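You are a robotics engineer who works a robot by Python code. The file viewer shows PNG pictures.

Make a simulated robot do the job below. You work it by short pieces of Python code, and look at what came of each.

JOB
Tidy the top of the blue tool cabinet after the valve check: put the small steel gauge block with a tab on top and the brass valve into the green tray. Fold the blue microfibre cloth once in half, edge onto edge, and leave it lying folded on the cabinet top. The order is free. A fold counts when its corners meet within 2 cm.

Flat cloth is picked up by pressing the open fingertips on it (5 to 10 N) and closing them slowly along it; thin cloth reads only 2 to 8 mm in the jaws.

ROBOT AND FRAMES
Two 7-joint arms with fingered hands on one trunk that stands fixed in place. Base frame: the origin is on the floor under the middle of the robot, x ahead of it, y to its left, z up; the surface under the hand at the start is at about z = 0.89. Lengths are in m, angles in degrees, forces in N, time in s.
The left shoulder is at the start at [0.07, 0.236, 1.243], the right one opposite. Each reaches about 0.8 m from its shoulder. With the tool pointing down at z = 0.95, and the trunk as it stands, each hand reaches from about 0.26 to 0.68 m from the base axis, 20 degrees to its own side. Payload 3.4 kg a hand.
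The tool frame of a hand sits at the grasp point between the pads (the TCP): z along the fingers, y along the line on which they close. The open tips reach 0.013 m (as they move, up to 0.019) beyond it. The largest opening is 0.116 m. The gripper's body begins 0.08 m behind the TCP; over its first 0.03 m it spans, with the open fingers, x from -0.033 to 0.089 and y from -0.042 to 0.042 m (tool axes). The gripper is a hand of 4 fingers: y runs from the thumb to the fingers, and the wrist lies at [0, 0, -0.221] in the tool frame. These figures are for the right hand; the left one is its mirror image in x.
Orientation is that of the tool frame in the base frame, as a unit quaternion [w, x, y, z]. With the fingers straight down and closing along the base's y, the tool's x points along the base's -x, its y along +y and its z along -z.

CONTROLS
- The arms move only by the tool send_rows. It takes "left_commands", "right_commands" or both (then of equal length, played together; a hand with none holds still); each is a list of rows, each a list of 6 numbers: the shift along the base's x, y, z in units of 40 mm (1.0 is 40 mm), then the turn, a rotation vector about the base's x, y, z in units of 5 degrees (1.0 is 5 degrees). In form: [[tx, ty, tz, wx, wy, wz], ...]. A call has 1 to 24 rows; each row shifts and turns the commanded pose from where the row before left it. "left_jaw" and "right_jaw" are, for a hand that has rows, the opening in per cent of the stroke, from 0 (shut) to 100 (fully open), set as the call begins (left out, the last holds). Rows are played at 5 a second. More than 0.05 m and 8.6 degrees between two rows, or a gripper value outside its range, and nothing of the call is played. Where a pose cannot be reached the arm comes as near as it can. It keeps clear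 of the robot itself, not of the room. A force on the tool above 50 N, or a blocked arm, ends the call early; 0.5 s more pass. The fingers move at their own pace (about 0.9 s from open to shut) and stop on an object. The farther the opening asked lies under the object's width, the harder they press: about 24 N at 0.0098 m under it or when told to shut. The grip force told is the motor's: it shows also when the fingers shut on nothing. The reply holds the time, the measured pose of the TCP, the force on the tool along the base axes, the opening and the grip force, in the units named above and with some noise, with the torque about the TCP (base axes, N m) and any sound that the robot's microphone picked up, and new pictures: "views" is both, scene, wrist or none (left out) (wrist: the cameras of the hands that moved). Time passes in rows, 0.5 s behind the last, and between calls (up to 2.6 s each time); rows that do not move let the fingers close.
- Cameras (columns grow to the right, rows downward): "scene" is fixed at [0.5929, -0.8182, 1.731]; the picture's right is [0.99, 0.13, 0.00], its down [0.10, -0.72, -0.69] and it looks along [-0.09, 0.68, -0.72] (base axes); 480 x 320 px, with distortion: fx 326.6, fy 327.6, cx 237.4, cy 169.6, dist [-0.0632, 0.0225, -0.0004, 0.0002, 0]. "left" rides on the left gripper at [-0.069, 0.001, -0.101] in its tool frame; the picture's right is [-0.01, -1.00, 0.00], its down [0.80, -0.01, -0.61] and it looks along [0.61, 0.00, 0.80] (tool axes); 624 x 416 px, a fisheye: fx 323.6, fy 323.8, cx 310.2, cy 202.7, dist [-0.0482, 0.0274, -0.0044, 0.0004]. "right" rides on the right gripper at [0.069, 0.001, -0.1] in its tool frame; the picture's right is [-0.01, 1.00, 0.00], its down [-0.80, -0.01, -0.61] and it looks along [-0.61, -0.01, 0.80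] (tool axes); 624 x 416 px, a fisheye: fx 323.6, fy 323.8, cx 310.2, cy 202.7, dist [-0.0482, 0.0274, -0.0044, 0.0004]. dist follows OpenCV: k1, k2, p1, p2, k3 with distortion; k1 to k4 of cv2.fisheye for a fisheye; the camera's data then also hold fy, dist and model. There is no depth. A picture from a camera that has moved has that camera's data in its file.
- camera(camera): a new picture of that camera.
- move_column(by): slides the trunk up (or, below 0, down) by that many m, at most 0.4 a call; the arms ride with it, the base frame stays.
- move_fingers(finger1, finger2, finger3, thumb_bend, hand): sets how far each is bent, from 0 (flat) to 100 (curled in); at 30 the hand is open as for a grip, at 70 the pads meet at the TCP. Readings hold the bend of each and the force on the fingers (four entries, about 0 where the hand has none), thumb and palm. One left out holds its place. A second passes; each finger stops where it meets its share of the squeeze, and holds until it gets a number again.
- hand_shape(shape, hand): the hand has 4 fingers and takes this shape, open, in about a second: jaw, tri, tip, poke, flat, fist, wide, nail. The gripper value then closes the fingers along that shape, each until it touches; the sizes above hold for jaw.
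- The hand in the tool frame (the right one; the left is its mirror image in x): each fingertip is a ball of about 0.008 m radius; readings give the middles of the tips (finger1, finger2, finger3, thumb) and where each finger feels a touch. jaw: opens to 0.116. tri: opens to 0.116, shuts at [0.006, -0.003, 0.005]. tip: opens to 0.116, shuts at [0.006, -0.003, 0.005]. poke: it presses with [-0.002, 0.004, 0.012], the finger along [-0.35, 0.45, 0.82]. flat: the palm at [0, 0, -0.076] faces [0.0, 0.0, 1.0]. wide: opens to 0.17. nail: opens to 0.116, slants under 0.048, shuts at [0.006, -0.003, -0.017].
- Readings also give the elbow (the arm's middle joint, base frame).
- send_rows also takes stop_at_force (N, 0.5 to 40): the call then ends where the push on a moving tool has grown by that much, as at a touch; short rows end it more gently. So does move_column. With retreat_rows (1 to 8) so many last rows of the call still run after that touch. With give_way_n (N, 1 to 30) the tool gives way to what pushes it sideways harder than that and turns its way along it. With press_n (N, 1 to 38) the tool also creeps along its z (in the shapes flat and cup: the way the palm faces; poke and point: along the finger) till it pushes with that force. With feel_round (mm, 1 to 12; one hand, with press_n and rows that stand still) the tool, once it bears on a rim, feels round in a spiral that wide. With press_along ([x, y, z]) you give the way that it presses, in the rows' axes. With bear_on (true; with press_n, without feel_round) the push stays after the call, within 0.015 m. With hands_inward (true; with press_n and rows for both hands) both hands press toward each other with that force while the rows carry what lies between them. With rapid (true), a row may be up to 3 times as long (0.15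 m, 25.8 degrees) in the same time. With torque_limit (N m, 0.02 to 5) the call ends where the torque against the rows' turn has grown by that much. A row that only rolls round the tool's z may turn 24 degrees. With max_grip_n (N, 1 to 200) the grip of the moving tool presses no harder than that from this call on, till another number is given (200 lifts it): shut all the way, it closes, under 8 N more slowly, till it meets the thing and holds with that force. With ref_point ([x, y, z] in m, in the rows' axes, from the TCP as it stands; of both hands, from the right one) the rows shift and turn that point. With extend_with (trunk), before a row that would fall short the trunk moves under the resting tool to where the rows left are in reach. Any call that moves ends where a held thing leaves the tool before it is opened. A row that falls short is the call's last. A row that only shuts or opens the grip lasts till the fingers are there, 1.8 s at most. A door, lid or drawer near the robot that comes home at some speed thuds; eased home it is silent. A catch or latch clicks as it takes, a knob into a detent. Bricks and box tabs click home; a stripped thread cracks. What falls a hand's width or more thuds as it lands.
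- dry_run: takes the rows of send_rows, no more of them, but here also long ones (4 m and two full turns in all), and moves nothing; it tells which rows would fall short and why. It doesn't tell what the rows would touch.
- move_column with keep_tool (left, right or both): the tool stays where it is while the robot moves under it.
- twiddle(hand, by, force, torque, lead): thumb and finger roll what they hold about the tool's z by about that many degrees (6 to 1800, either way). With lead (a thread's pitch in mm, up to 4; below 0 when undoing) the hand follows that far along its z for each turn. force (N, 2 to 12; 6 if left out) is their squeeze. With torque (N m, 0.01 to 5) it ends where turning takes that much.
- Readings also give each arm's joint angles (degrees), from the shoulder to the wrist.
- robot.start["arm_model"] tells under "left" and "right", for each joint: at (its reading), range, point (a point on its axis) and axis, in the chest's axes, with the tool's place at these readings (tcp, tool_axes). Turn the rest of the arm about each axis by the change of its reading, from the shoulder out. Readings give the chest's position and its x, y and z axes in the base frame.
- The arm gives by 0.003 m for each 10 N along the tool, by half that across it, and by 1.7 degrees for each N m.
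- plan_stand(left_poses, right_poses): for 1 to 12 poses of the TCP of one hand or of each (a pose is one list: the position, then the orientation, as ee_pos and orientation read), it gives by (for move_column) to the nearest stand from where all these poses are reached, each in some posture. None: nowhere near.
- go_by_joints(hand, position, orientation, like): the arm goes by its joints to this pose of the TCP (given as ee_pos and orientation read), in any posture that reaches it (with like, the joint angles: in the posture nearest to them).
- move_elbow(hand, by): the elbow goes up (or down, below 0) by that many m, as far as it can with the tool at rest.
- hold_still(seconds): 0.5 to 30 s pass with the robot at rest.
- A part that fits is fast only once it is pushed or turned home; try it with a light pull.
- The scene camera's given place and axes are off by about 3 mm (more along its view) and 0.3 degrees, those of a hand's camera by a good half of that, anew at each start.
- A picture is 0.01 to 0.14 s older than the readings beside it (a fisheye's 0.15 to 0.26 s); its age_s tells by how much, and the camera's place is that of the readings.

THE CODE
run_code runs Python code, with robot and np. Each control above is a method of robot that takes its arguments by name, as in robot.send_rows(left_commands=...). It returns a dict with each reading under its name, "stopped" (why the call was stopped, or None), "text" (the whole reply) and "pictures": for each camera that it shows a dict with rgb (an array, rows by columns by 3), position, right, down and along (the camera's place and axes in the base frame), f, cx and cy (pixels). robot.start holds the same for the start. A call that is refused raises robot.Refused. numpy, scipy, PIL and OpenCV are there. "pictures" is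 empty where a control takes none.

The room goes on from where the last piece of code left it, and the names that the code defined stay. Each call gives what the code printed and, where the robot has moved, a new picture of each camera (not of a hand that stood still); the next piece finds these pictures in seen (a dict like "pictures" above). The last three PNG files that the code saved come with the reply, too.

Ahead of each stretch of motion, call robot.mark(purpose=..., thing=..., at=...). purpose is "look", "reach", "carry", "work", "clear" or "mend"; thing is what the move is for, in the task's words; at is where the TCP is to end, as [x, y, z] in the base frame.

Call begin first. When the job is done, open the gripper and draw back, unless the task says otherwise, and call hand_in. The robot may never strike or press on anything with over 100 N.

Request:
begin()

```text
The code runs in /workdir/runs/start0.
clock: 0.0
left_ee_pos: [0.5412, 0.1764, 1.1423]
left_orientation: [-0.001, 0.0, 1.0, 0.0]
left_contact_force: [0.1, -0.3, 0.0]
left_torque: [-0.03, 0.03, 0.02]
left_finger_gap: 0.116
left_finger_force: 0.0
left_shape: jaw
left_bend: [30.0, 30.0, 30.0, 30.0]
left_finger forces: [0.0, 0.0, 0.1, 0.0, 0.0, 0.0]
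left_fingertips: [[-0.0192, 0.0656, 0.0048], [0.0192, 0.0667, 0.0052], [0.0187, -0.0657, 0.0046], [-0.0184, -0.0655, 0.0048]]
left_joint angles: [101.7, 33.7, -85.5, 77.3, -82.9, 102.7, -45.3]
left_elbow: [0.3109, 0.3645, 1.2963]
right_ee_pos: [0.385, -0.2783, 1.1651]
right_orientation: [0.0, 0.0, 1.0, 0.0]
right_contact_force: [-0.3, 0.6, 0.0]
right_torque: [0.03, 0.0, -0.03]
right_finger_gap: 0.116
right_finger_force: 0.0
right_shape: jaw
right_bend: [30.0, 30.0, 30.0, 30.0]
right_finger forces: [0.1, 0.0, 0.1, 0.0, 0.0, 0.0]
right_fingertips: [[0.0193, 0.0655, 0.0047], [-0.0188, 0.0659, 0.0047], [-0.0192, -0.0658, 0.0051], [0.0186, -0.0655, 0.0045]]
right_joint angles: [-6.2, 135.3, 18.0, 118.3, -46.0, 76.3, 122.8]
right_elbow: [0.1164, -0.4214, 1.4396]
trunk travel left (down, up): [-0.75, 0.19]
chest position: [0.0032, -0.0007, 1.2445]
chest axes: [[1.0, 0.0, -0.0026], [0.0, 1.0, 0.0004], [0.0026, -0.0004, 1.0]]
at 0 s; pictures: scene, right, left
```

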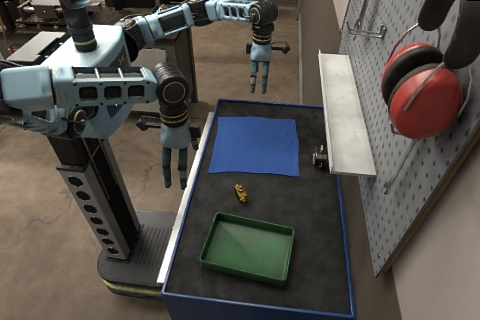

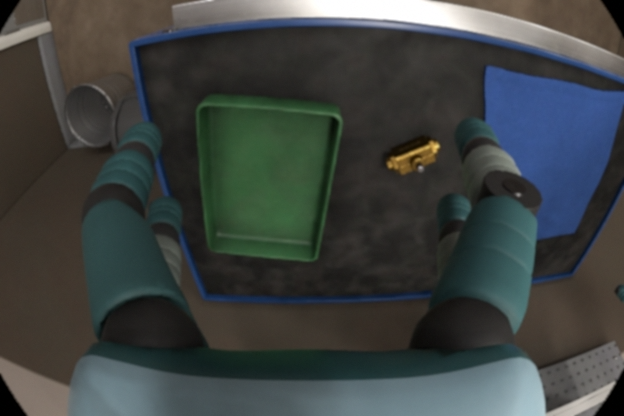

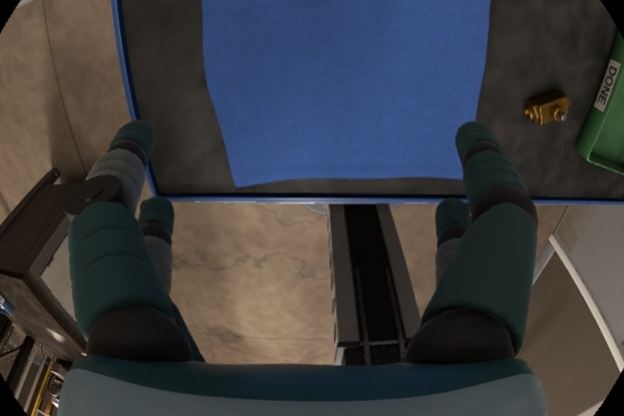

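```python
import numpy as np, cv2
from PIL import Image
S=robot.start
print(S.keys())
for k,p in S['pictures'].items():
    print(k,{a:(b if a!='rgb' else b.shape) for a,b in p.items()})
print(S['arm_model'])
def save(p,name,box=None,s=3):
    im=Image.fromarray(p['rgb'])
    if box: im=im.crop(box)
    im=im.resize((int(im.width*s),int(im.height*s)),Image.LANCZOS); im.save(name)
save(S['pictures']['scene'],'a.png',(160,70,400,320),5)
save(S['pictures']['right'],'b.png',None,2)
save(S['pictures']['left'],'c.png',None,2)
```

```text
dict_keys(['stopped', 'text', 'clock', 'left_ee_pos', 'left_orientation', 'left_contact_force', 'left_torque', 'left_finger_gap', 'left_finger_force', 'left_shape', 'left_bend', 'left_finger forces', 'left_fingertips', 'left_joint angles', 'left_elbow', 'right_ee_pos', 'right_orientation', 'right_contact_force', 'right_torque', 'right_finger_gap', 'right_finger_force', 'right_shape', 'right_bend', 'right_finger forces', 'right_fingertips', 'right_joint angles', 'right_elbow', 'trunk travel left (down, up)', 'chest position', 'chest axes', 'pictures', 'arm_model'])
scene {'position': array([ 0.5929, -0.8182,  1.731 ]), 'right': array([0.9909, 0.1346, 0.    ]), 'down': array([ 0.0974, -0.7166, -0.6907]), 'along': array([-0.093 ,  0.6844, -0.7232]), 'f': 326.6, 'cx': 237.4, 'cy': 169.6, 'fy': 327.6, 'dist': array([-0.0632,  0.0225, -0.0004,  0.0002,  0.    ]), 'model': 'radial', 'age_s': 0.033, 'rgb': (320, 480, 3)}
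right {'position': array([ 0.3177, -0.2765,  1.2647]), 'right': array([9.5e-03, 1.0e+00, 1.0e-04]), 'down': array([ 0.7955, -0.0077,  0.6059]), 'along': array([ 0.6058, -0.0057, -0.7956]), 'f': 323.6, 'cx': 310.2, 'cy': 202.7, 'fy': 323.8, 'dist': array([-0.0482,  0.0274, -0.0044,  0.0004]), 'model': 'fisheye', 'age_s': 0.244, 'rgb': (416, 624, 3)}
left {'position': array([0.609 , 0.1764, 1.2431]), 'right': array([ 7.9e-03, -1.0e+00,  5.0e-04]), 'down': array([-0.7943, -0.0061,  0.6075]), 'along': array([-0.6075, -0.0052, -0.7943]), 'f': 323.6, 'cx': 310.2, 'cy': 202.7, 'fy': 323.8, 'dist': array([-0.0482,  0.0274, -0.0044,  0.0004]), 'model': 'fisheye', 'age_s': 0.159, 'rgb': (416, 624, 3)}
{'left': {'at': [101.67, 33.75, -85.51, 77.28, -82.85, 102.71, -45.32], 'range': [[-66.0, 170.0], [-23.0, 147.0], [-147.0, 147.0], [2.0, 144.0], [-164.0, 164.0], [-115.0, 115.0], [-172.0, 172.0]], 'point': [[0.0667, 0.1696, 0.0002], [0.0667, 0.2365, 0.0002], [0.1335, 0.2821, 0.0141], [0.3044, 0.3647, 0.0522], [0.3911, 0.3189, 0.0774], [0.534, 0.1772, 0.1234], [0.5342, 0.1772, 0.0684]], 'axis': [[0.0, -1.0, 0.0004], [-0.2048, 0.0004, 0.9788], [-0.8139, -0.5556, -0.1701], [0.2467, -0.0655, -0.9669], [-0.6923, 0.6862, -0.2232], [0.7035, 0.7107, 0.0027], [-0.0043, 0.0004, 1.0]], 'slides': [False, False, False, False, False, False, False], 'tcp': [0.5349, 0.1771, -0.098], 'tool_axes': [[-1.0, 0.0005, -0.0043], [0.0005, 1.0, -0.0004], [0.0043, -0.0004, -1.0]]}, 'right': {'at': [-6.18, 135.34, 17.96, 118.3, -45.97, 76.28, 122.84], 'range': [[-66.0, 170.0], [-23.0, 147.0], [-147.0, 147.0], [2.0, 144.0], [-164.0, 164.0], [-115.0, 115.0], [-172.0, 172.0]], 'point': [[0.0667, -0.1687, 0.0003], [0.0667, -0.2356, 0.0004], [0.0729, -0.2933, 0.0584], [0.115, -0.4215, 0.1972], [0.2094, -0.3852, 0.1939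], [0.3781, -0.2765, 0.1457], [0.3784, -0.2766, 0.0907]], 'axis': [[0.0, -1.0, 0.0004], [-0.9945, 0.0, 0.105], [0.0747, -0.7026, 0.7076], [-0.2365, 0.6769, 0.6971], [0.8176, 0.5263, -0.2337], [-0.5418, 0.8405, -0.0029], [0.0046, -0.0005, -1.0]], 'slides': [False, False, False, False, False, False, False], 'tcp': [0.3792, -0.2766, -0.0757], 'tool_axes': [[-1.0, 0.0005, -0.0046], [0.0005, 1.0, -0.0005], [0.0046, -0.0005, -1.0]]}}
at 0 s; pictures: a.png, b.png, c.png
```

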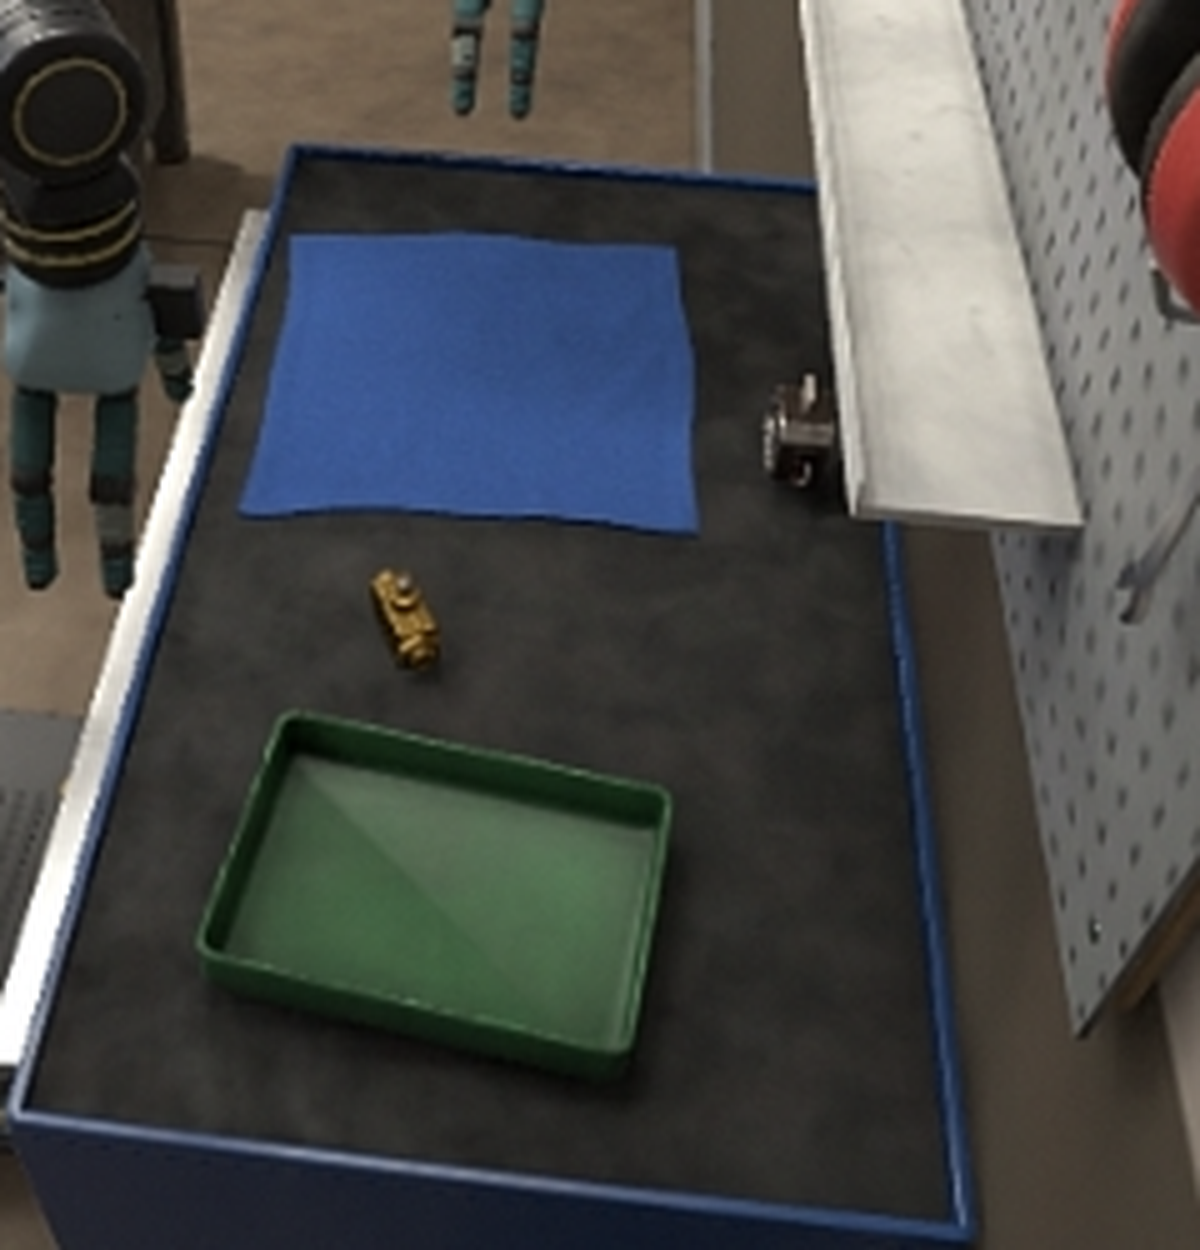

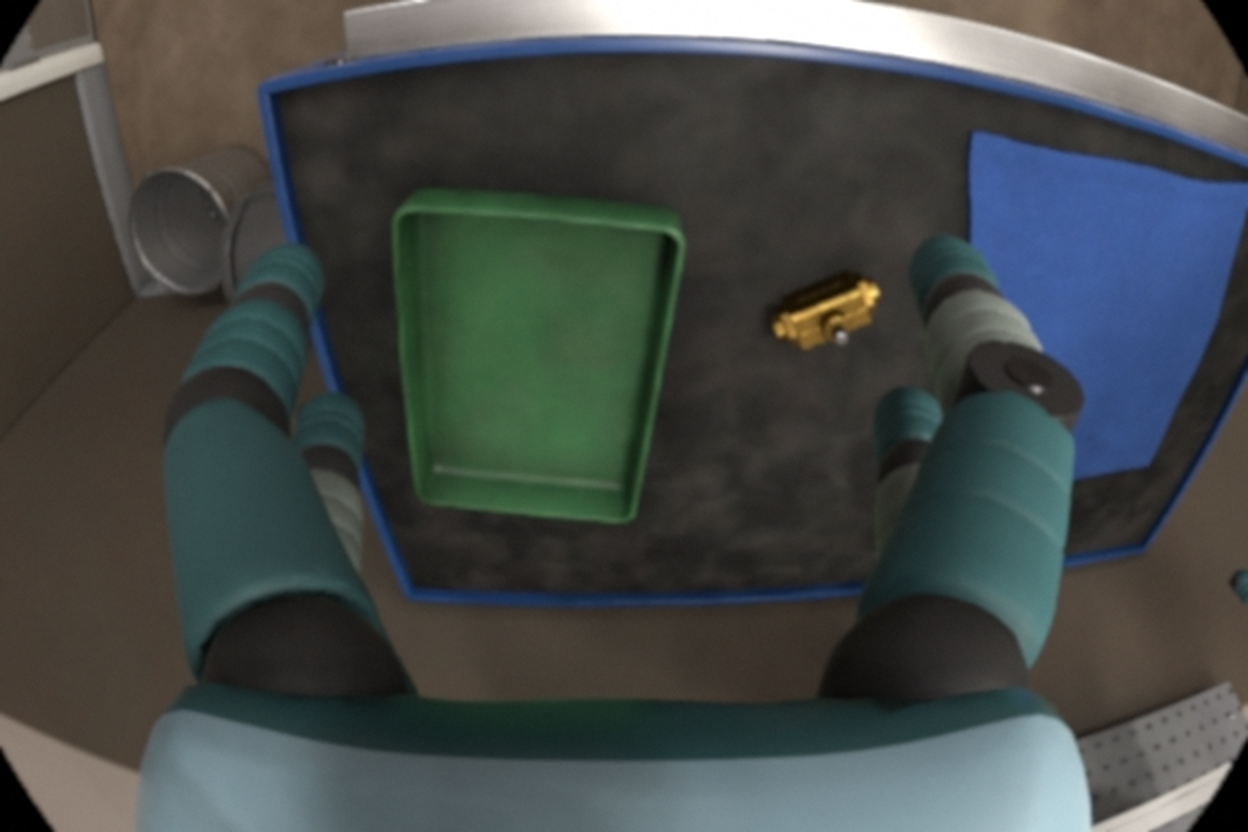

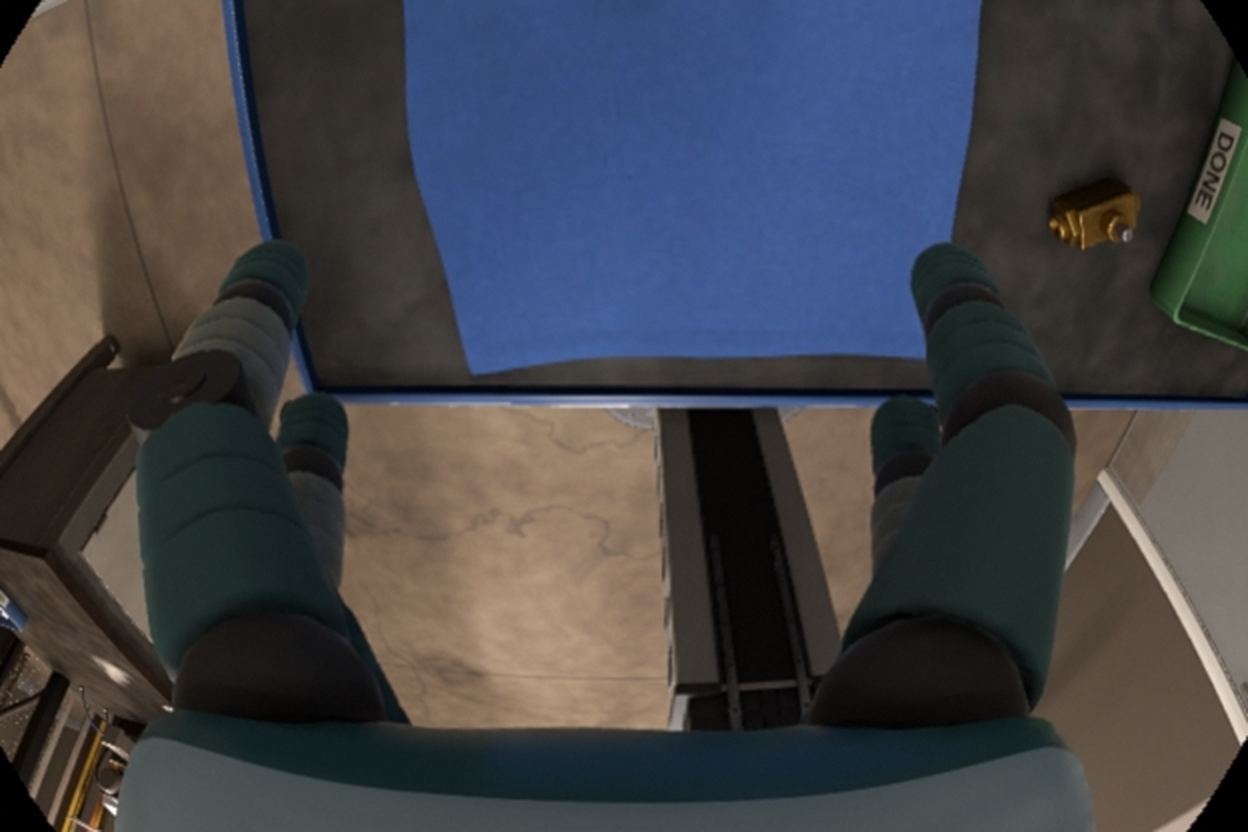

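```python
from scipy.spatial.transform import Rotation as R
def ray(p,u,v):
    K=np.array([[p['f'],0,p['cx']],[0,p['fy'],p['cy']],[0,0,1.]])
    pt=np.array([[[u,v]]],float)
    if p['model']=='fisheye':
        x=(u-p['cx'])/p['f']; y=(v-p['cy'])/p['fy']; rd=np.hypot(x,y); th=rd
        k=p['dist']
        for _ in range(30):
            f=th*(1+k[0]*th**2+k[1]*th**4+k[2]*th**6+k[3]*th**8)-rd
            df=1+3*k[0]*th**2+5*k[1]*th**4+7*k[2]*th**6+9*k[3]*th**8
            th-=f/df
        s=np.sin(th)/max(rd,1e-9)
        d=np.array([x*s,y*s,np.cos(th)])
    else:
        x,y=cv2.undistortPoints(pt,K,np.array(p['dist']))[0,0]; d=np.array([x,y,1.])
    w=d[0]*np.array(p['right'])+d[1]*np.array(p['down'])+d[2]*np.array(p['along'])
    return np.array(p['position']),w/np.linalg.norm(w)
def onz(p,u,v,z):
    o,d=ray(p,u,v); return o+d*(z-o[2])/d[2]
def proj(p,X):
    X=np.atleast_2d(X)-np.array(p['position'])
    c=np.stack([X@p['right'],X@p['down'],X@p['along']],1)
    if p['model']=='fisheye':
        r=np.hypot(c[:,0],c[:,1]); th=np.arctan2(r,c[:,2]); k=p['dist']
        td=th*(1+k[0]*th**2+k[1]*th**4+k[2]*th**6+k[3]*th**8)
        return np.stack([p['f']*td*c[:,0]/np.maximum(r,1e-9)+p['cx'],p['fy']*td*c[:,1]/np.maximum(r,1e-9)+p['cy']],1)
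    K=np.array([[p['f'],0,p['cx']],[0,p['fy'],p['cy']],[0,0,1.]])
    return cv2.projectPoints(c,np.zeros(3),np.zeros(3),K,np.array(p['dist']))[0][:,0]
def tri(obs):
    A=np.zeros((3,3));b=np.zeros(3);rs=[]
    for p,u,v in obs:
        o,d=ray(p,u,v);M=np.eye(3)-np.outer(d,d);A+=M;b+=M@o;rs.append((o,M))
    X=np.linalg.solve(A,b)
    return X.round(4),[round(float(np.linalg.norm(M@(X-o))),4) for o,M in rs]
def ortho(p,z,xr,yr,res=0.001,name=None,grid=0.05):
    # picture: up=+x, left=+y
    xs=np.arange(xr[1],xr[0],-res); ys=np.arange(yr[1],yr[0],-res)
    XX,YY=np.meshgrid(xs,ys,indexing='ij')
    P=np.stack([XX.ravel(),YY.ravel(),np.full(XX.size,z)],1)
    uv=proj(p,P).reshape(len(xs),len(ys),2).astype(np.float32)
    im=cv2.remap(p['rgb'],uv[...,0],uv[...,1],cv2.INTER_CUBIC)
    raw=im.copy()
    if grid:
        for x in np.arange(np.ceil(xr[0]/grid)*grid,xr[1],grid):
            r=int(round((xr[1]-x)/res)); cv2.line(im,(0,r),(im.shape[1],r),(255,255,0),1); cv2.putText(im,'%.2f'%x,(2,r-2),0,0.4,(255,255,255),1)
        for y in np.arange(np.ceil(yr[0]/grid)*grid,yr[1],grid):
            c=int(round((yr[1]-y)/res)); cv2.line(im,(c,0),(c,im.shape[0]),(255,255,0),1); cv2.putText(im,'%.2f'%y,(c+2,12),0,0.4,(255,255,255),1)
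        im=cv2.addWeighted(im,0.5,raw,0.5,0)
    if name: Image.fromarray(im).save(name)
    return raw
sc,rp,lp=[S['pictures'][k] for k in('scene','right','left')]
A=lambda x,y:(160+(x+.5)/5-.5,70+(y+.5)/5-.5)
B=lambda x,y:((x+.5)/2-.5,(y+.5)/2-.5)
print('cloth near right',tri([(sc,*A(241,516)),(rp,*B(974,130))]))
print('cloth near left',tri([(sc,*A(291,237)),(lp,*B(472,375))]))
print('cloth far left',tri([(sc,*A(676,248)),(rp,*B(1150,466))]))
print('valve top',tri([(sc,*A(403,580)),(rp,*B(841,338)),(lp,*B(1127,236))]))
print('rim near right',tri([(sc,*A(17,1112)),(rp,*B(265,89))]))
print('rim far right',tri([(sc,*A(965,1230)),(rp,*B(410,596))]))
print('rim near left',tri([(sc,*A(293,149)),(lp,*B(312,398))]))
print('tray',tri([(sc,*A(285,715)),(rp,*B(680,232))]),tri([(sc,*A(668,790)),(rp,*B(632,518))]),tri([(sc,*A(628,1052)),(rp,*B(420,500))]),tri([(sc,*A(200,945)),(rp,*B(398,212))]))
ortho(sc,0.89,(0.25,0.9),(-0.55,0.5),0.001,'a.png')
ortho(rp,0.89,(0.25,0.9),(-0.55,0.5),0.001,'b.png')
ortho(lp,0.89,(0.25,0.9),(-0.55,0.5),0.001,'c.png')
```

```text
cloth near right (array([ 0.3835, -0.0517,  0.8902]), [0.0002, 0.0002])
cloth near left (array([0.3603, 0.2767, 0.8842]), [0.0001, 0.0001])
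cloth far left (array([0.6829, 0.2866, 0.8985]), [0.0004, 0.0004])
valve top (array([ 0.5126, -0.1428,  0.9422]), [0.0033, 0.0017, 0.0025])
rim near right (array([ 0.3514, -0.4948,  0.8978]), [0.0006, 0.0006])
rim far right (array([ 0.8378, -0.4935,  0.8993]), [0.0022, 0.0022])
rim near left (array([0.3379, 0.4101, 0.881 ]), [0.0001, 0.0001])
tray (array([ 0.4519, -0.2452,  0.9294]), [0.0003, 0.0003]) (array([ 0.6813, -0.2704,  0.9298]), [0.0015, 0.0015]) (array([ 0.6641, -0.434 ,  0.9295]), [0.0015, 0.0015]) (array([ 0.4333, -0.4034,  0.9309]), [0.0002, 0.0002])
at 0 s; pictures: a.png, b.png, c.png
```

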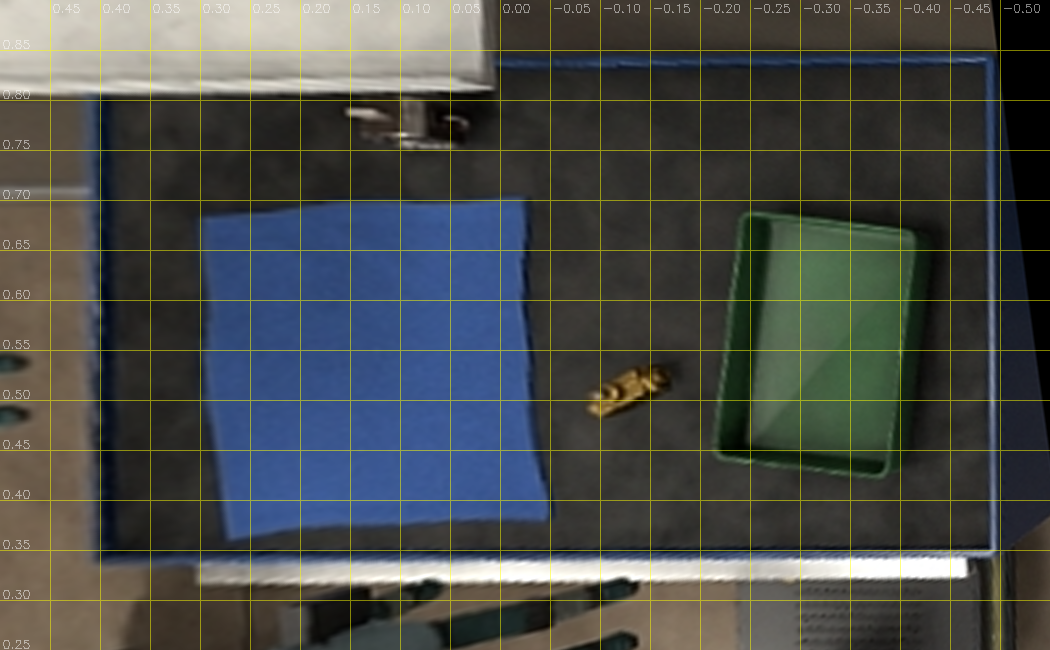

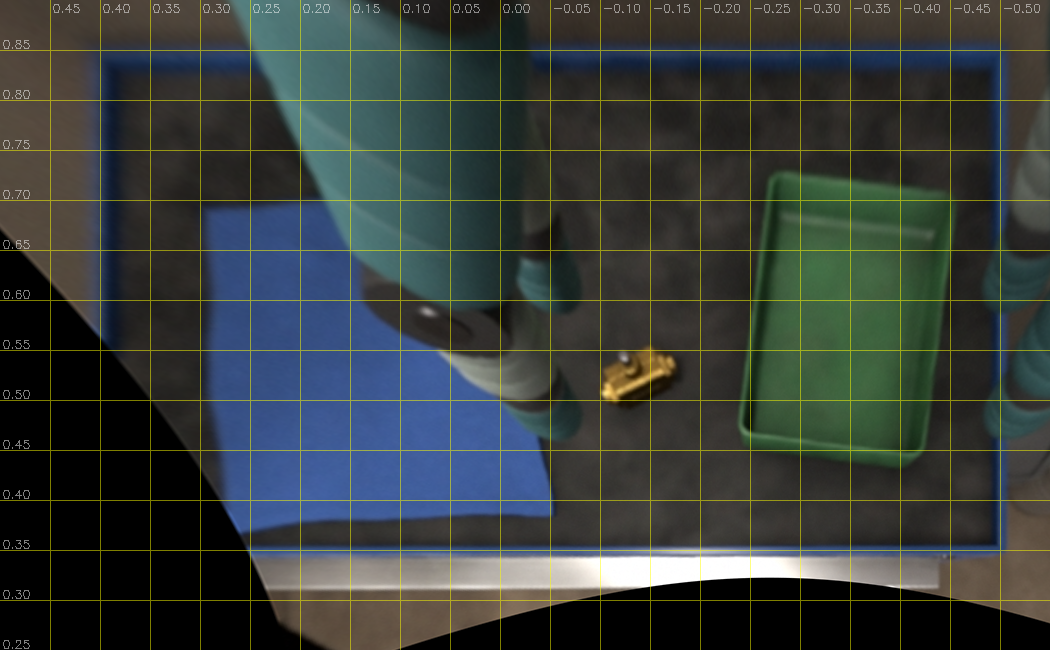

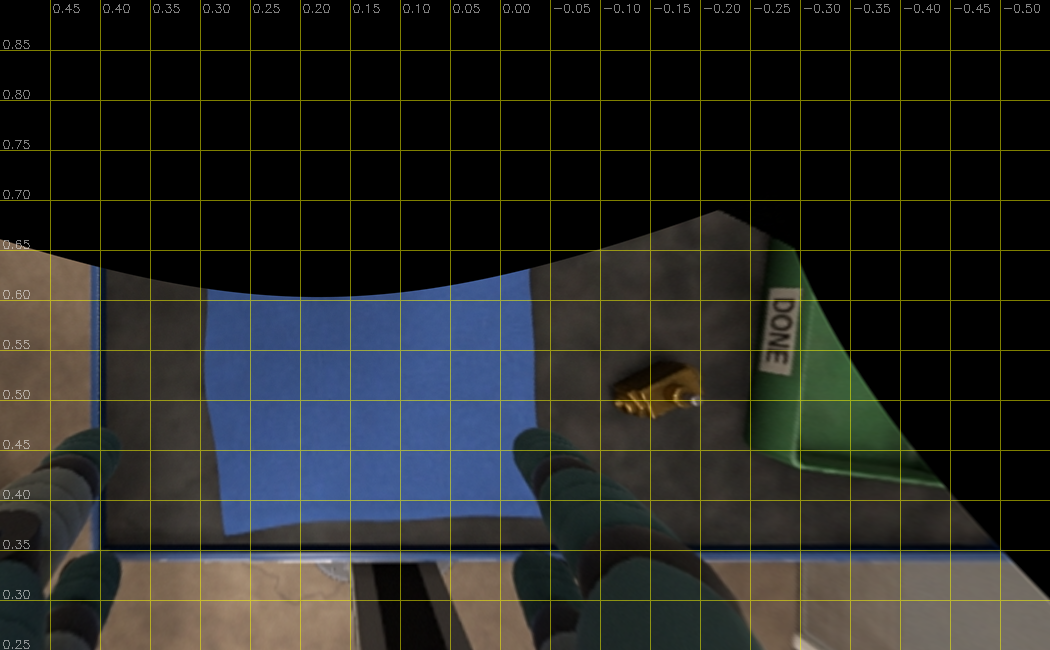

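```python
def avg(cam,n=8):
    ims=[];p=None
    for i in range(n):
        r=robot.camera(camera=cam); p=r['pictures'][cam]; ims.append(p['rgb'].astype(float))
    p=dict(p); p['rgb']=np.clip(np.mean(ims,0),0,255).astype(np.uint8); return p
sc=avg('scene',10); rp=avg('right',6); lp=avg('left',4)
def gam(p,g=0.6):
    q=dict(p); q['rgb']=(255*(p['rgb']/255.)**g).astype(np.uint8); return q
save(gam(sc),'a.png',(295,130,345,180),20)
save(sc,'b.png',None,3)
save(gam(rp),'c.png',(420,220,624,416),5)
```

```text
at 0 s; pictures: a.png, b.png, c.png
```

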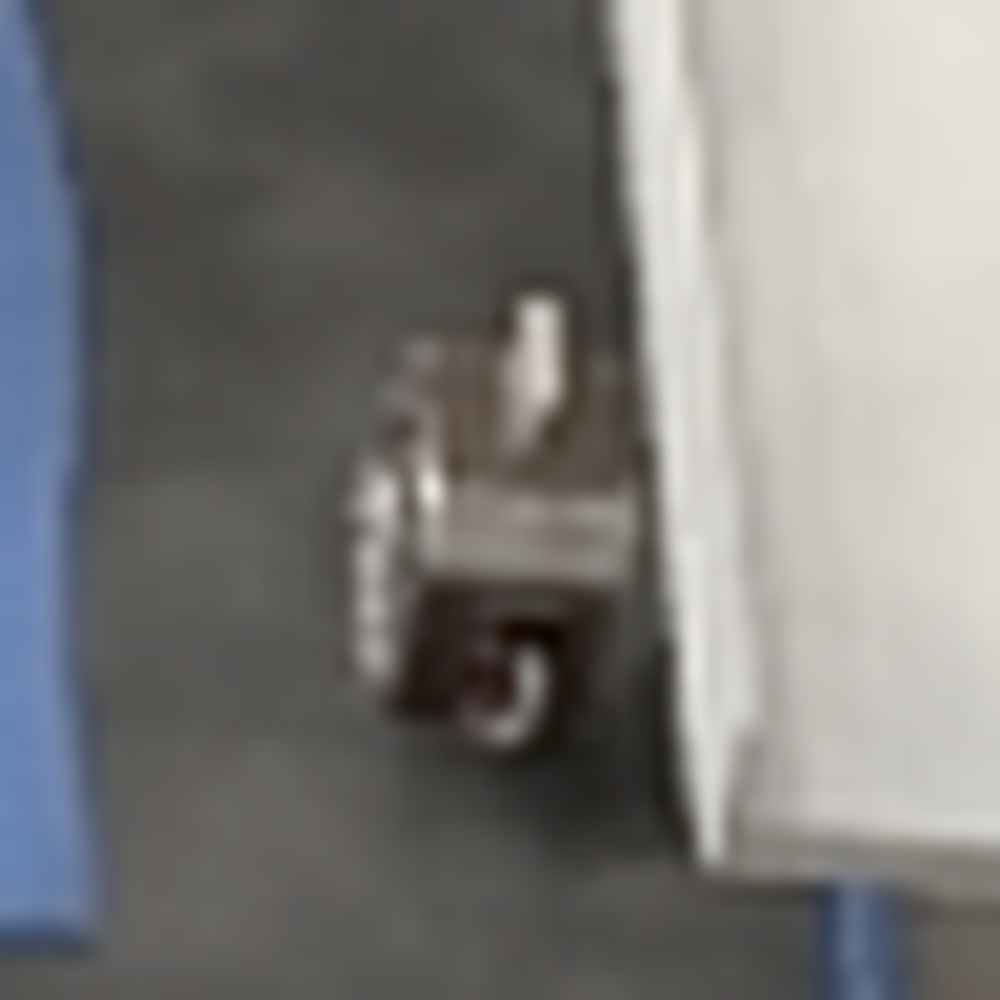

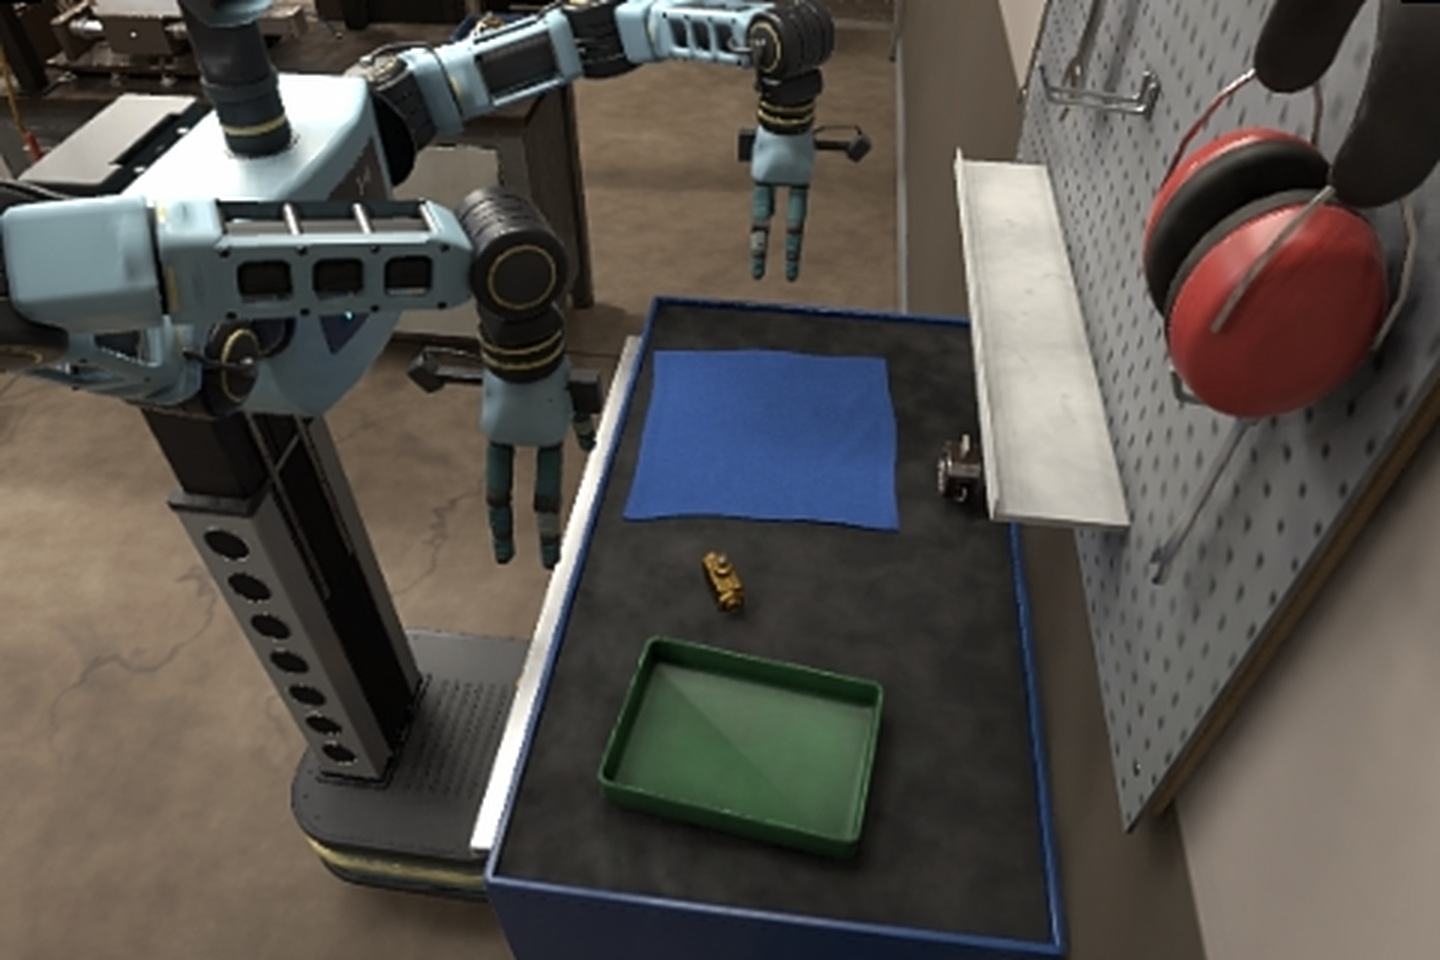

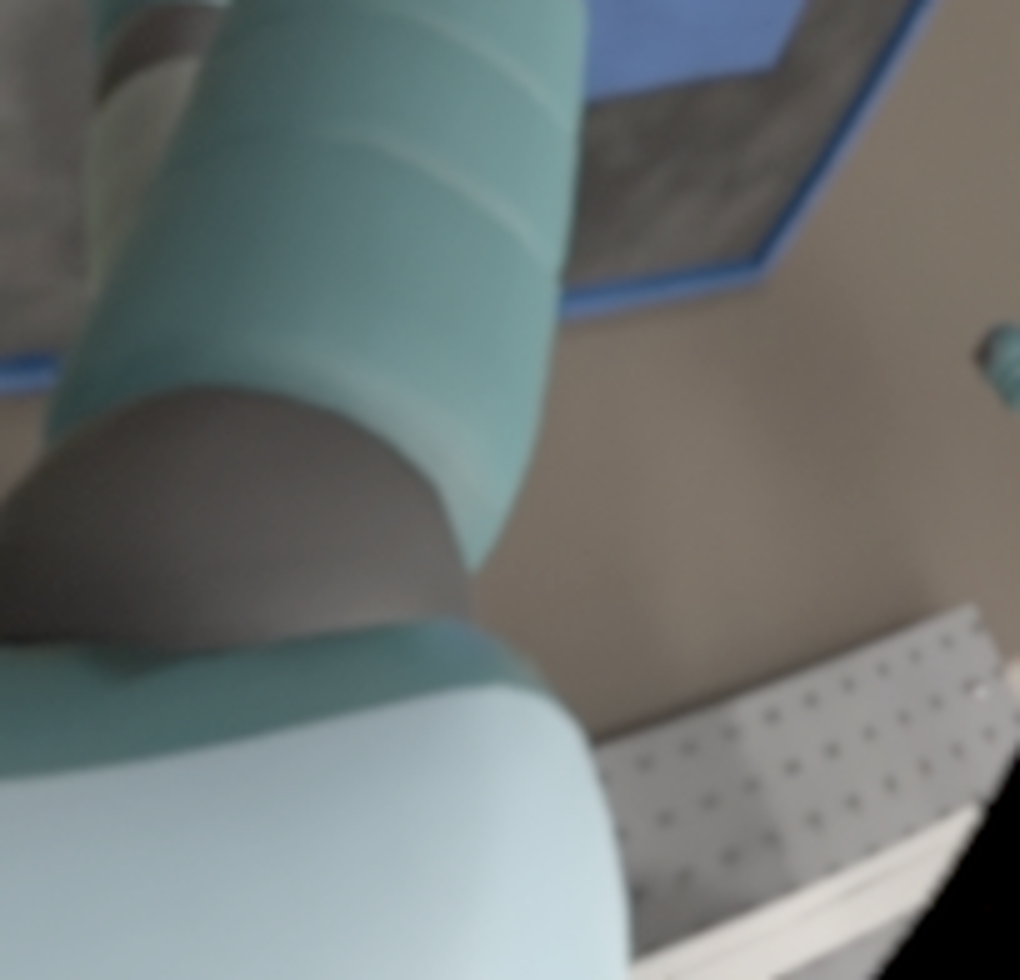

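```python
def yline(obs):
    # line parallel to y: least squares in x,z
    A=[];b=[]
    for p,u,v in obs:
        o,d=ray(p,u,v); n=np.array([d[2],-d[0]]); n/=np.linalg.norm(n); A.append(n); b.append(n@o[[0,2]])
    s=np.linalg.lstsq(np.array(A),np.array(b),rcond=None)[0]
    return s, np.array(A)@s-np.array(b)
C=lambda x,y:(420+(x+.5)/5-.5,220+(y+.5)/5-.5)
D=lambda x,y:((x+.5)/3-.5,(y+.5)/3-.5)
E=lambda x,y:(295+(x+.5)/20-.5,130+(y+.5)/20-.5)
print('shelf front',yline([(sc,*D(989,518)),(sc,*D(956,165)),(rp,*C(700,955)),(rp,*C(970,835))]))
print('pegboard bottom',yline([(sc,*D(1126,828)),(sc,*D(1075,535)),(rp,*C(600,745)),(rp,*C(970,605))]))
for z in (1.15,1.2,1.25,1.3):
    print(z,onz(sc,*D(989,518),z).round(3),onz(sc,*D(1129,526),z).round(3),onz(sc,*D(956,165),z).round(3),onz(sc,*D(1046,166),z).round(3))
print('block')
for nm,pt in dict(fl=(385,715),fr=(590,725),tfl=(420,580),tfr=(625,580),tbl=(420,345),tab=(540,300),tab2=(540,400),tabb=(520,450)).items():
    print(nm,[onz(sc,*E(*pt),z).round(3) for z in (0.89,0.92,0.94,0.96)])
```

```text
shelf front (array([0.72202992, 1.22477476]), array([ 0.00142325, -0.00140244, -0.00186325,  0.00184896]))
pegboard bottom (array([0.82622843, 1.11543446]), array([ 0.00193522, -0.00192574, -0.00044499,  0.00043025]))
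1.15 [ 0.743 -0.247  1.15 ] [ 0.857 -0.241  1.15 ] [0.739 0.363 1.15 ] [0.852 0.378 1.15 ]
1.2 [ 0.73  -0.296  1.2  ] [ 0.834 -0.291  1.2  ] [0.727 0.261 1.2  ] [0.83  0.275 1.2  ]
1.25 [ 0.717 -0.345  1.25 ] [ 0.811 -0.34   1.25 ] [0.714 0.159 1.25 ] [0.808 0.172 1.25 ]
1.3 [ 0.704 -0.395  1.3  ] [ 0.789 -0.39   1.3  ] [0.702 0.058 1.3  ] [0.785 0.069 1.3  ]
block
fl [array([0.756, 0.036, 0.89 ]), array([0.75 , 0.006, 0.92 ]), array([ 0.746, -0.015,  0.94 ]), array([ 0.742, -0.035,  0.96 ])]
fr [array([0.793, 0.039, 0.89 ]), array([0.785, 0.008, 0.92 ]), array([ 0.781, -0.012,  0.94 ]), array([ 0.776, -0.033,  0.96 ])]
tfl [array([0.763, 0.072, 0.89 ]), array([0.757, 0.041, 0.92 ]), array([0.753, 0.019, 0.94 ]), array([ 0.749, -0.002,  0.96 ])]
tfr [array([0.801, 0.078, 0.89 ]), array([0.793, 0.046, 0.92 ]), array([0.788, 0.024, 0.94 ]), array([0.784, 0.003, 0.96 ])]
tbl [array([0.765, 0.137, 0.89 ]), array([0.759, 0.103, 0.92 ]), array([0.755, 0.081, 0.94 ]), array([0.751, 0.058, 0.96 ])]
tab [array([0.788, 0.154, 0.89 ]), array([0.782, 0.119, 0.92 ]), array([0.777, 0.096, 0.94 ]), array([0.772, 0.073, 0.96 ])]
tab2 [array([0.787, 0.125, 0.89 ]), array([0.78 , 0.091, 0.92 ]), array([0.776, 0.069, 0.94 ]), array([0.771, 0.046, 0.96 ])]
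tabb [array([0.783, 0.11 , 0.89 ]), array([0.776, 0.077, 0.92 ]), array([0.772, 0.055, 0.94 ]), array([0.767, 0.033, 0.96 ])]
at 0 s; pictures: none, as the robot has not moved
```

```python
save(gam(rp),'a.png',(375,120,455,190),14)
save(gam(lp),'b.png',(510,75,590,145),14)
save(gam(sc),'c.png',(220,175,265,215),22)
```

```text
at 0 s; pictures: a.png, b.png, c.png
```

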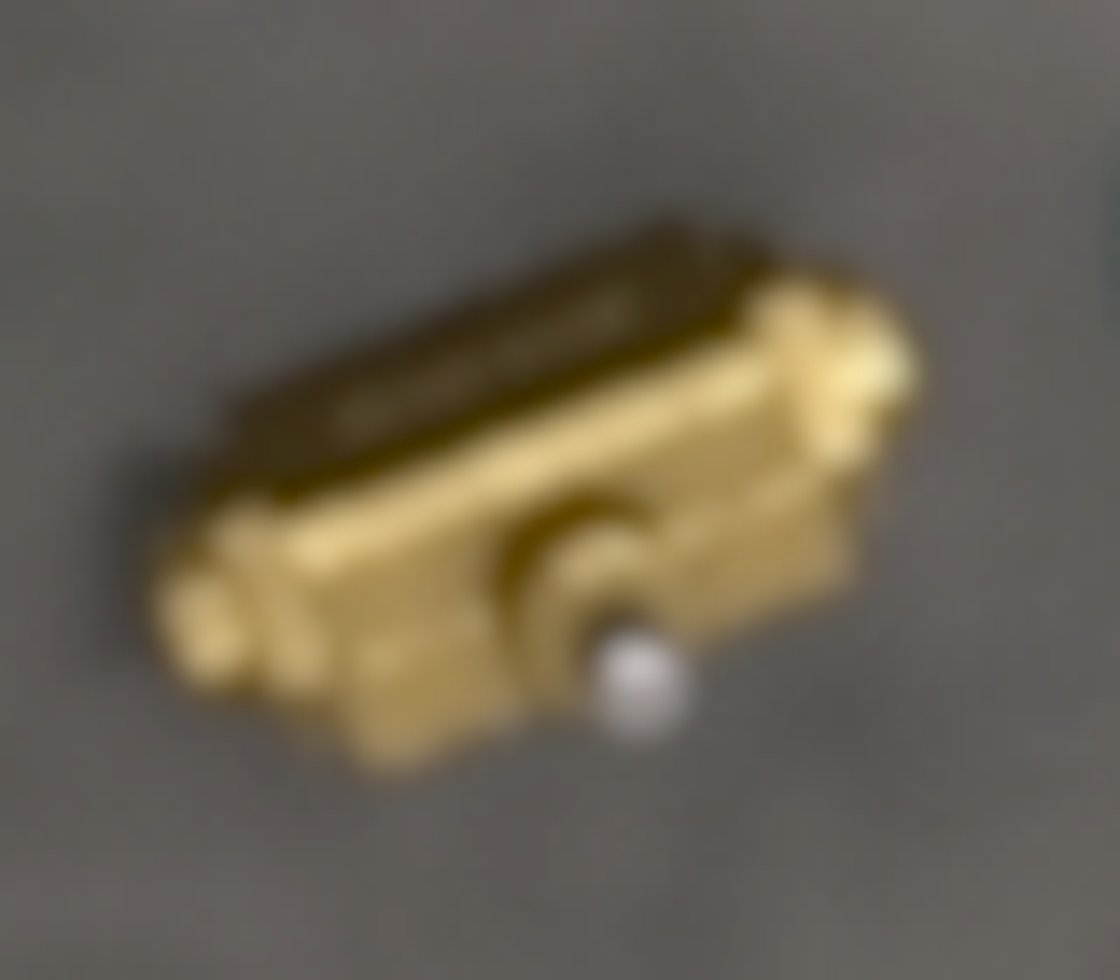

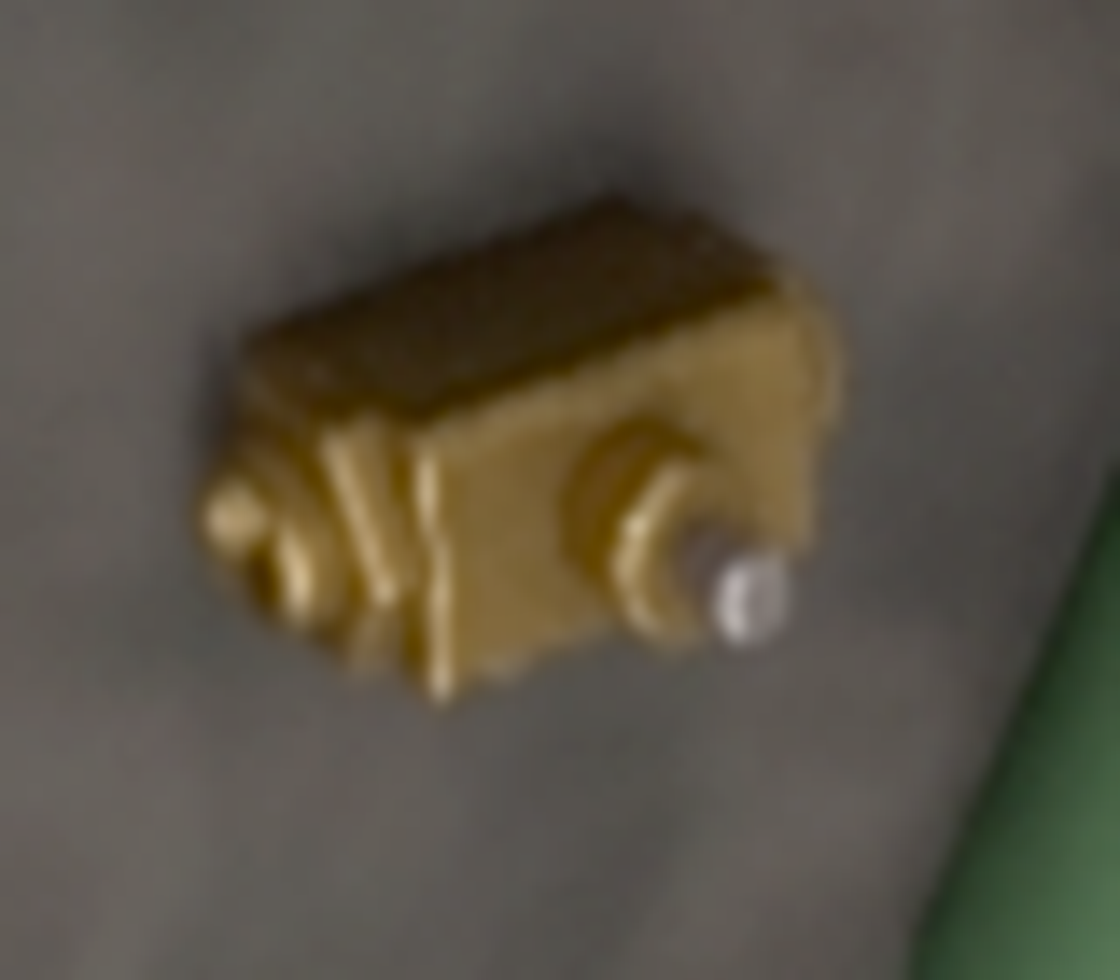

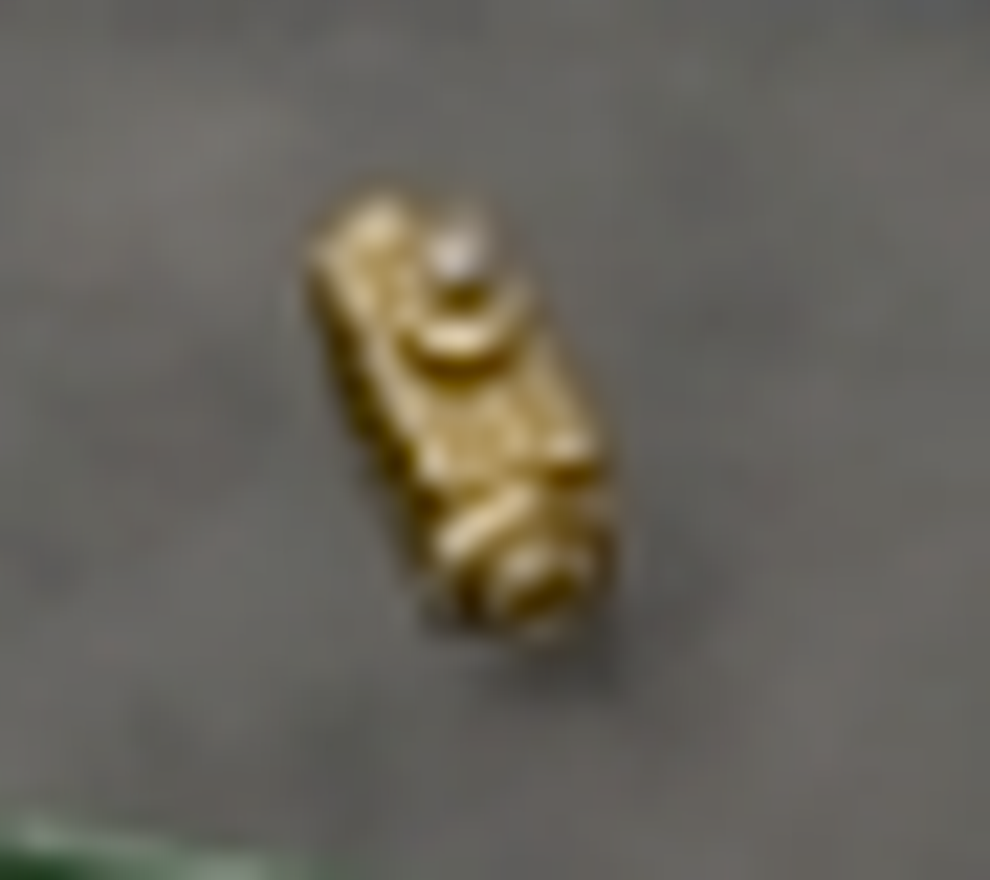

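```python
def Z(x0,y0,s): return lambda x,y:(x0+(x+.5)/s-.5,y0+(y+.5)/s-.5)
a=Z(375,120,14);b=Z(510,75,14);c=Z(220,175,22)
print('stem',tri([(rp,*a(638,685)),(lp,*b(752,598)),(sc,*c(458,248))]), tri([(rp,*a(638,685)),(lp,*b(752,598))]))
print('top corners')
print(tri([(rp,*a(860,580)),(lp,*b(415,425))]))  # far-left
print(tri([(rp,*a(380,780)),(lp,*b(790,285)),(sc,*c(605,465))]))  # far right
print(tri([(rp,*a(770,350)),(lp,*b(435,710)),(sc,*c(308,250))]))  # near left
print(tri([(rp,*a(280,545)),(lp,*b(812,545)),(sc,*c(425,490))]))  # near right
print('bottom',onz(rp,*a(225,405),0.89),onz(rp,*a(680,212),0.89),onz(lp,*b(240,340),0.89),onz(lp,*b(615,195),0.89))

AM=S['arm_model']
def fk(side,q,chest=np.array(S['chest position'])):
    m=AM[side]; Rm=np.eye(3); t=np.zeros(3); pts=[]
    for i in range(7):
        p=np.array(m['point'][i]); ax=np.array(m['axis'][i]); ax=ax/np.linalg.norm(ax)
        pts.append(Rm@p+t)
        Ri=R.from_rotvec(ax*np.radians(q[i]-m['at'][i])).as_matrix()
        t=t+Rm@(p-Ri@p); Rm=Rm@Ri
    Cx=np.array(S['chest axes']).T
    tcp=Cx@(Rm@np.array(m['tcp'])+t)+chest
    return tcp, Cx@Rm@np.array(m['tool_axes']).T, np.array(pts)@Cx.T+chest
print(fk('left',S['left_joint angles'])[:2]); print(fk('right',S['right_joint angles'])[:2])
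R0=R.from_quat([0,1,0,0])
def ori(yaw=0,pitch=0,spin=0):
    # spin about vertical first, then lean the fingers forward by pitch, then heading yaw
    return R.from_euler('z',yaw,degrees=True)*R.from_euler('y',-pitch,degrees=True)*R.from_euler('z',spin,degrees=True)*R0
def q2R(q): return R.from_quat([q[1],q[2],q[3],q[0]])
def R2q(r): x=r.as_quat(); return [float(x[3]),float(x[0]),float(x[1]),float(x[2])]
print(ori(0,45).as_matrix())
```

```text
stem (array([ 0.5129, -0.143 ,  0.9415]), [0.0016, 0.0025, 0.0032]) (array([ 0.5146, -0.1439,  0.9393]), [0.0005, 0.0005])
top corners
(array([ 0.5169, -0.1144,  0.9167]), [0.0012, 0.0012])
(array([ 0.5374, -0.1592,  0.9182]), [0.0002, 0.0029, 0.0031])
(array([ 0.4891, -0.1274,  0.9199]), [0.0021, 0.0022, 0.0035])
(array([ 0.5123, -0.1714,  0.9204]), [0.0016, 0.0034, 0.0036])
bottom [ 0.51333654 -0.17126318  0.89      ] [ 0.49101447 -0.12820075  0.89      ] [ 0.5152713  -0.11299415  0.89      ] [ 0.53886984 -0.1584724   0.89      ]
(array([0.53795442, 0.1760708 , 1.145458  ]), array([[-1.00000735e+00,  1.17837634e-03,  3.06684652e-03],
       [ 1.18297838e-03,  9.99999409e-01,  5.98830584e-04],
       [-3.06593754e-03,  6.00296610e-04, -1.00000790e+00]]))
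(array([ 0.38222721, -0.27721811,  1.16771703]), array([[-1.00001156e+00, -7.40539228e-04,  2.12422556e-03],
       [-7.37143590e-04,  1.00000006e+00,  3.17725812e-05],
       [-2.12399861e-03,  2.79015862e-05, -1.00001191e+00]]))
[[-0.70710678  0.          0.70710678]
 [ 0.          1.          0.        ]
 [-0.70710678  0.         -0.70710678]]
at 0 s; pictures: none, as the robot has not moved
```

```python
def rows_lin(p0,r0,p1,r1,n):
    d=(np.array(p1)-np.array(p0))/n/0.04; w=np.degrees((r1*r0.inv()).as_rotvec())/n/5
    return [list(map(float,np.r_[d,w])) for _ in range(n)]
pr=np.array(S['right_ee_pos']); pl=np.array(S['left_ee_pos'])
for yaw in (-63,117):
    rows=rows_lin(pr,R0,[0.514,-0.143,1.0],ori(yaw),16)+rows_lin([0.514,-0.143,1.0],ori(yaw),[0.514,-0.143,0.908],ori(yaw),3)+rows_lin([0.514,-0.143,0.908],ori(yaw),[0.6,-0.35,0.92],ori(yaw),4)
    print(yaw,robot.dry_run(right_commands=rows)['text'])
def pose(p,r): return list(map(float,p))+R2q(r)
for pitch in (35,45,55,65):
    for yaw in (0,-14):
        print('left block',pitch,yaw,robot.plan_stand(left_poses=[pose([0.772,0.06,0.915],ori(yaw,pitch))])['text'])
    print('left tray',pitch,robot.plan_stand(left_poses=[pose([0.52,-0.31,0.918],ori(-50,pitch))])['text'])
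    print('right block',pitch,robot.plan_stand(right_poses=[pose([0.772,0.06,0.915],ori(10,pitch))])['text'])
```

```text
-63 right hand would fall short: row 11, 12, 13, 14, 15, 16, 17, 18, 19, 20, 21, 22, 23 (row 11: joint 2, 7 at its end (1 is at the shoulder); short by 0.017 m and 4.0 degrees; another posture of the arm reaches the last pose; with extend_with the robot looks for a place from which the rows are in reach)
right fingertips at the last pose, as now bent (base frame): [[0.65, -0.301, 0.916], [0.667, -0.335, 0.916], [0.549, -0.395, 0.916], [0.532, -0.361, 0.916]]
117 right hand would fall short: row 15, 16, 17, 18, 19, 20, 21, 22, 23 (row 15: joint 1, 2 at its end (1 is at the shoulder); short by 0.009 m and 4.0 degrees; another posture of the arm reaches the last pose; with extend_with the robot looks for a place from which the rows are in reach)
right fingertips at the last pose, as now bent (base frame): [[0.549, -0.395, 0.916], [0.532, -0.361, 0.916], [0.65, -0.301, 0.916], [0.667, -0.335, 0.916]]
left block 35 0 by: None
left block 35 -14 by: None
left tray 35 by: None
right block 35 by: None
left block 45 0 by: None
left block 45 -14 by: None
left tray 45 by: None
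right block 45 by: None
left block 55 0 by: -0.2
left block 55 -14 by: -0.2
left tray 55 by: -0.3
right block 55 by: None
left block 65 0 by: -0.2
left block 65 -14 by: -0.2
left tray 65 by: -0.3
right block 65 by: None
at 0 s; pictures: scene
```

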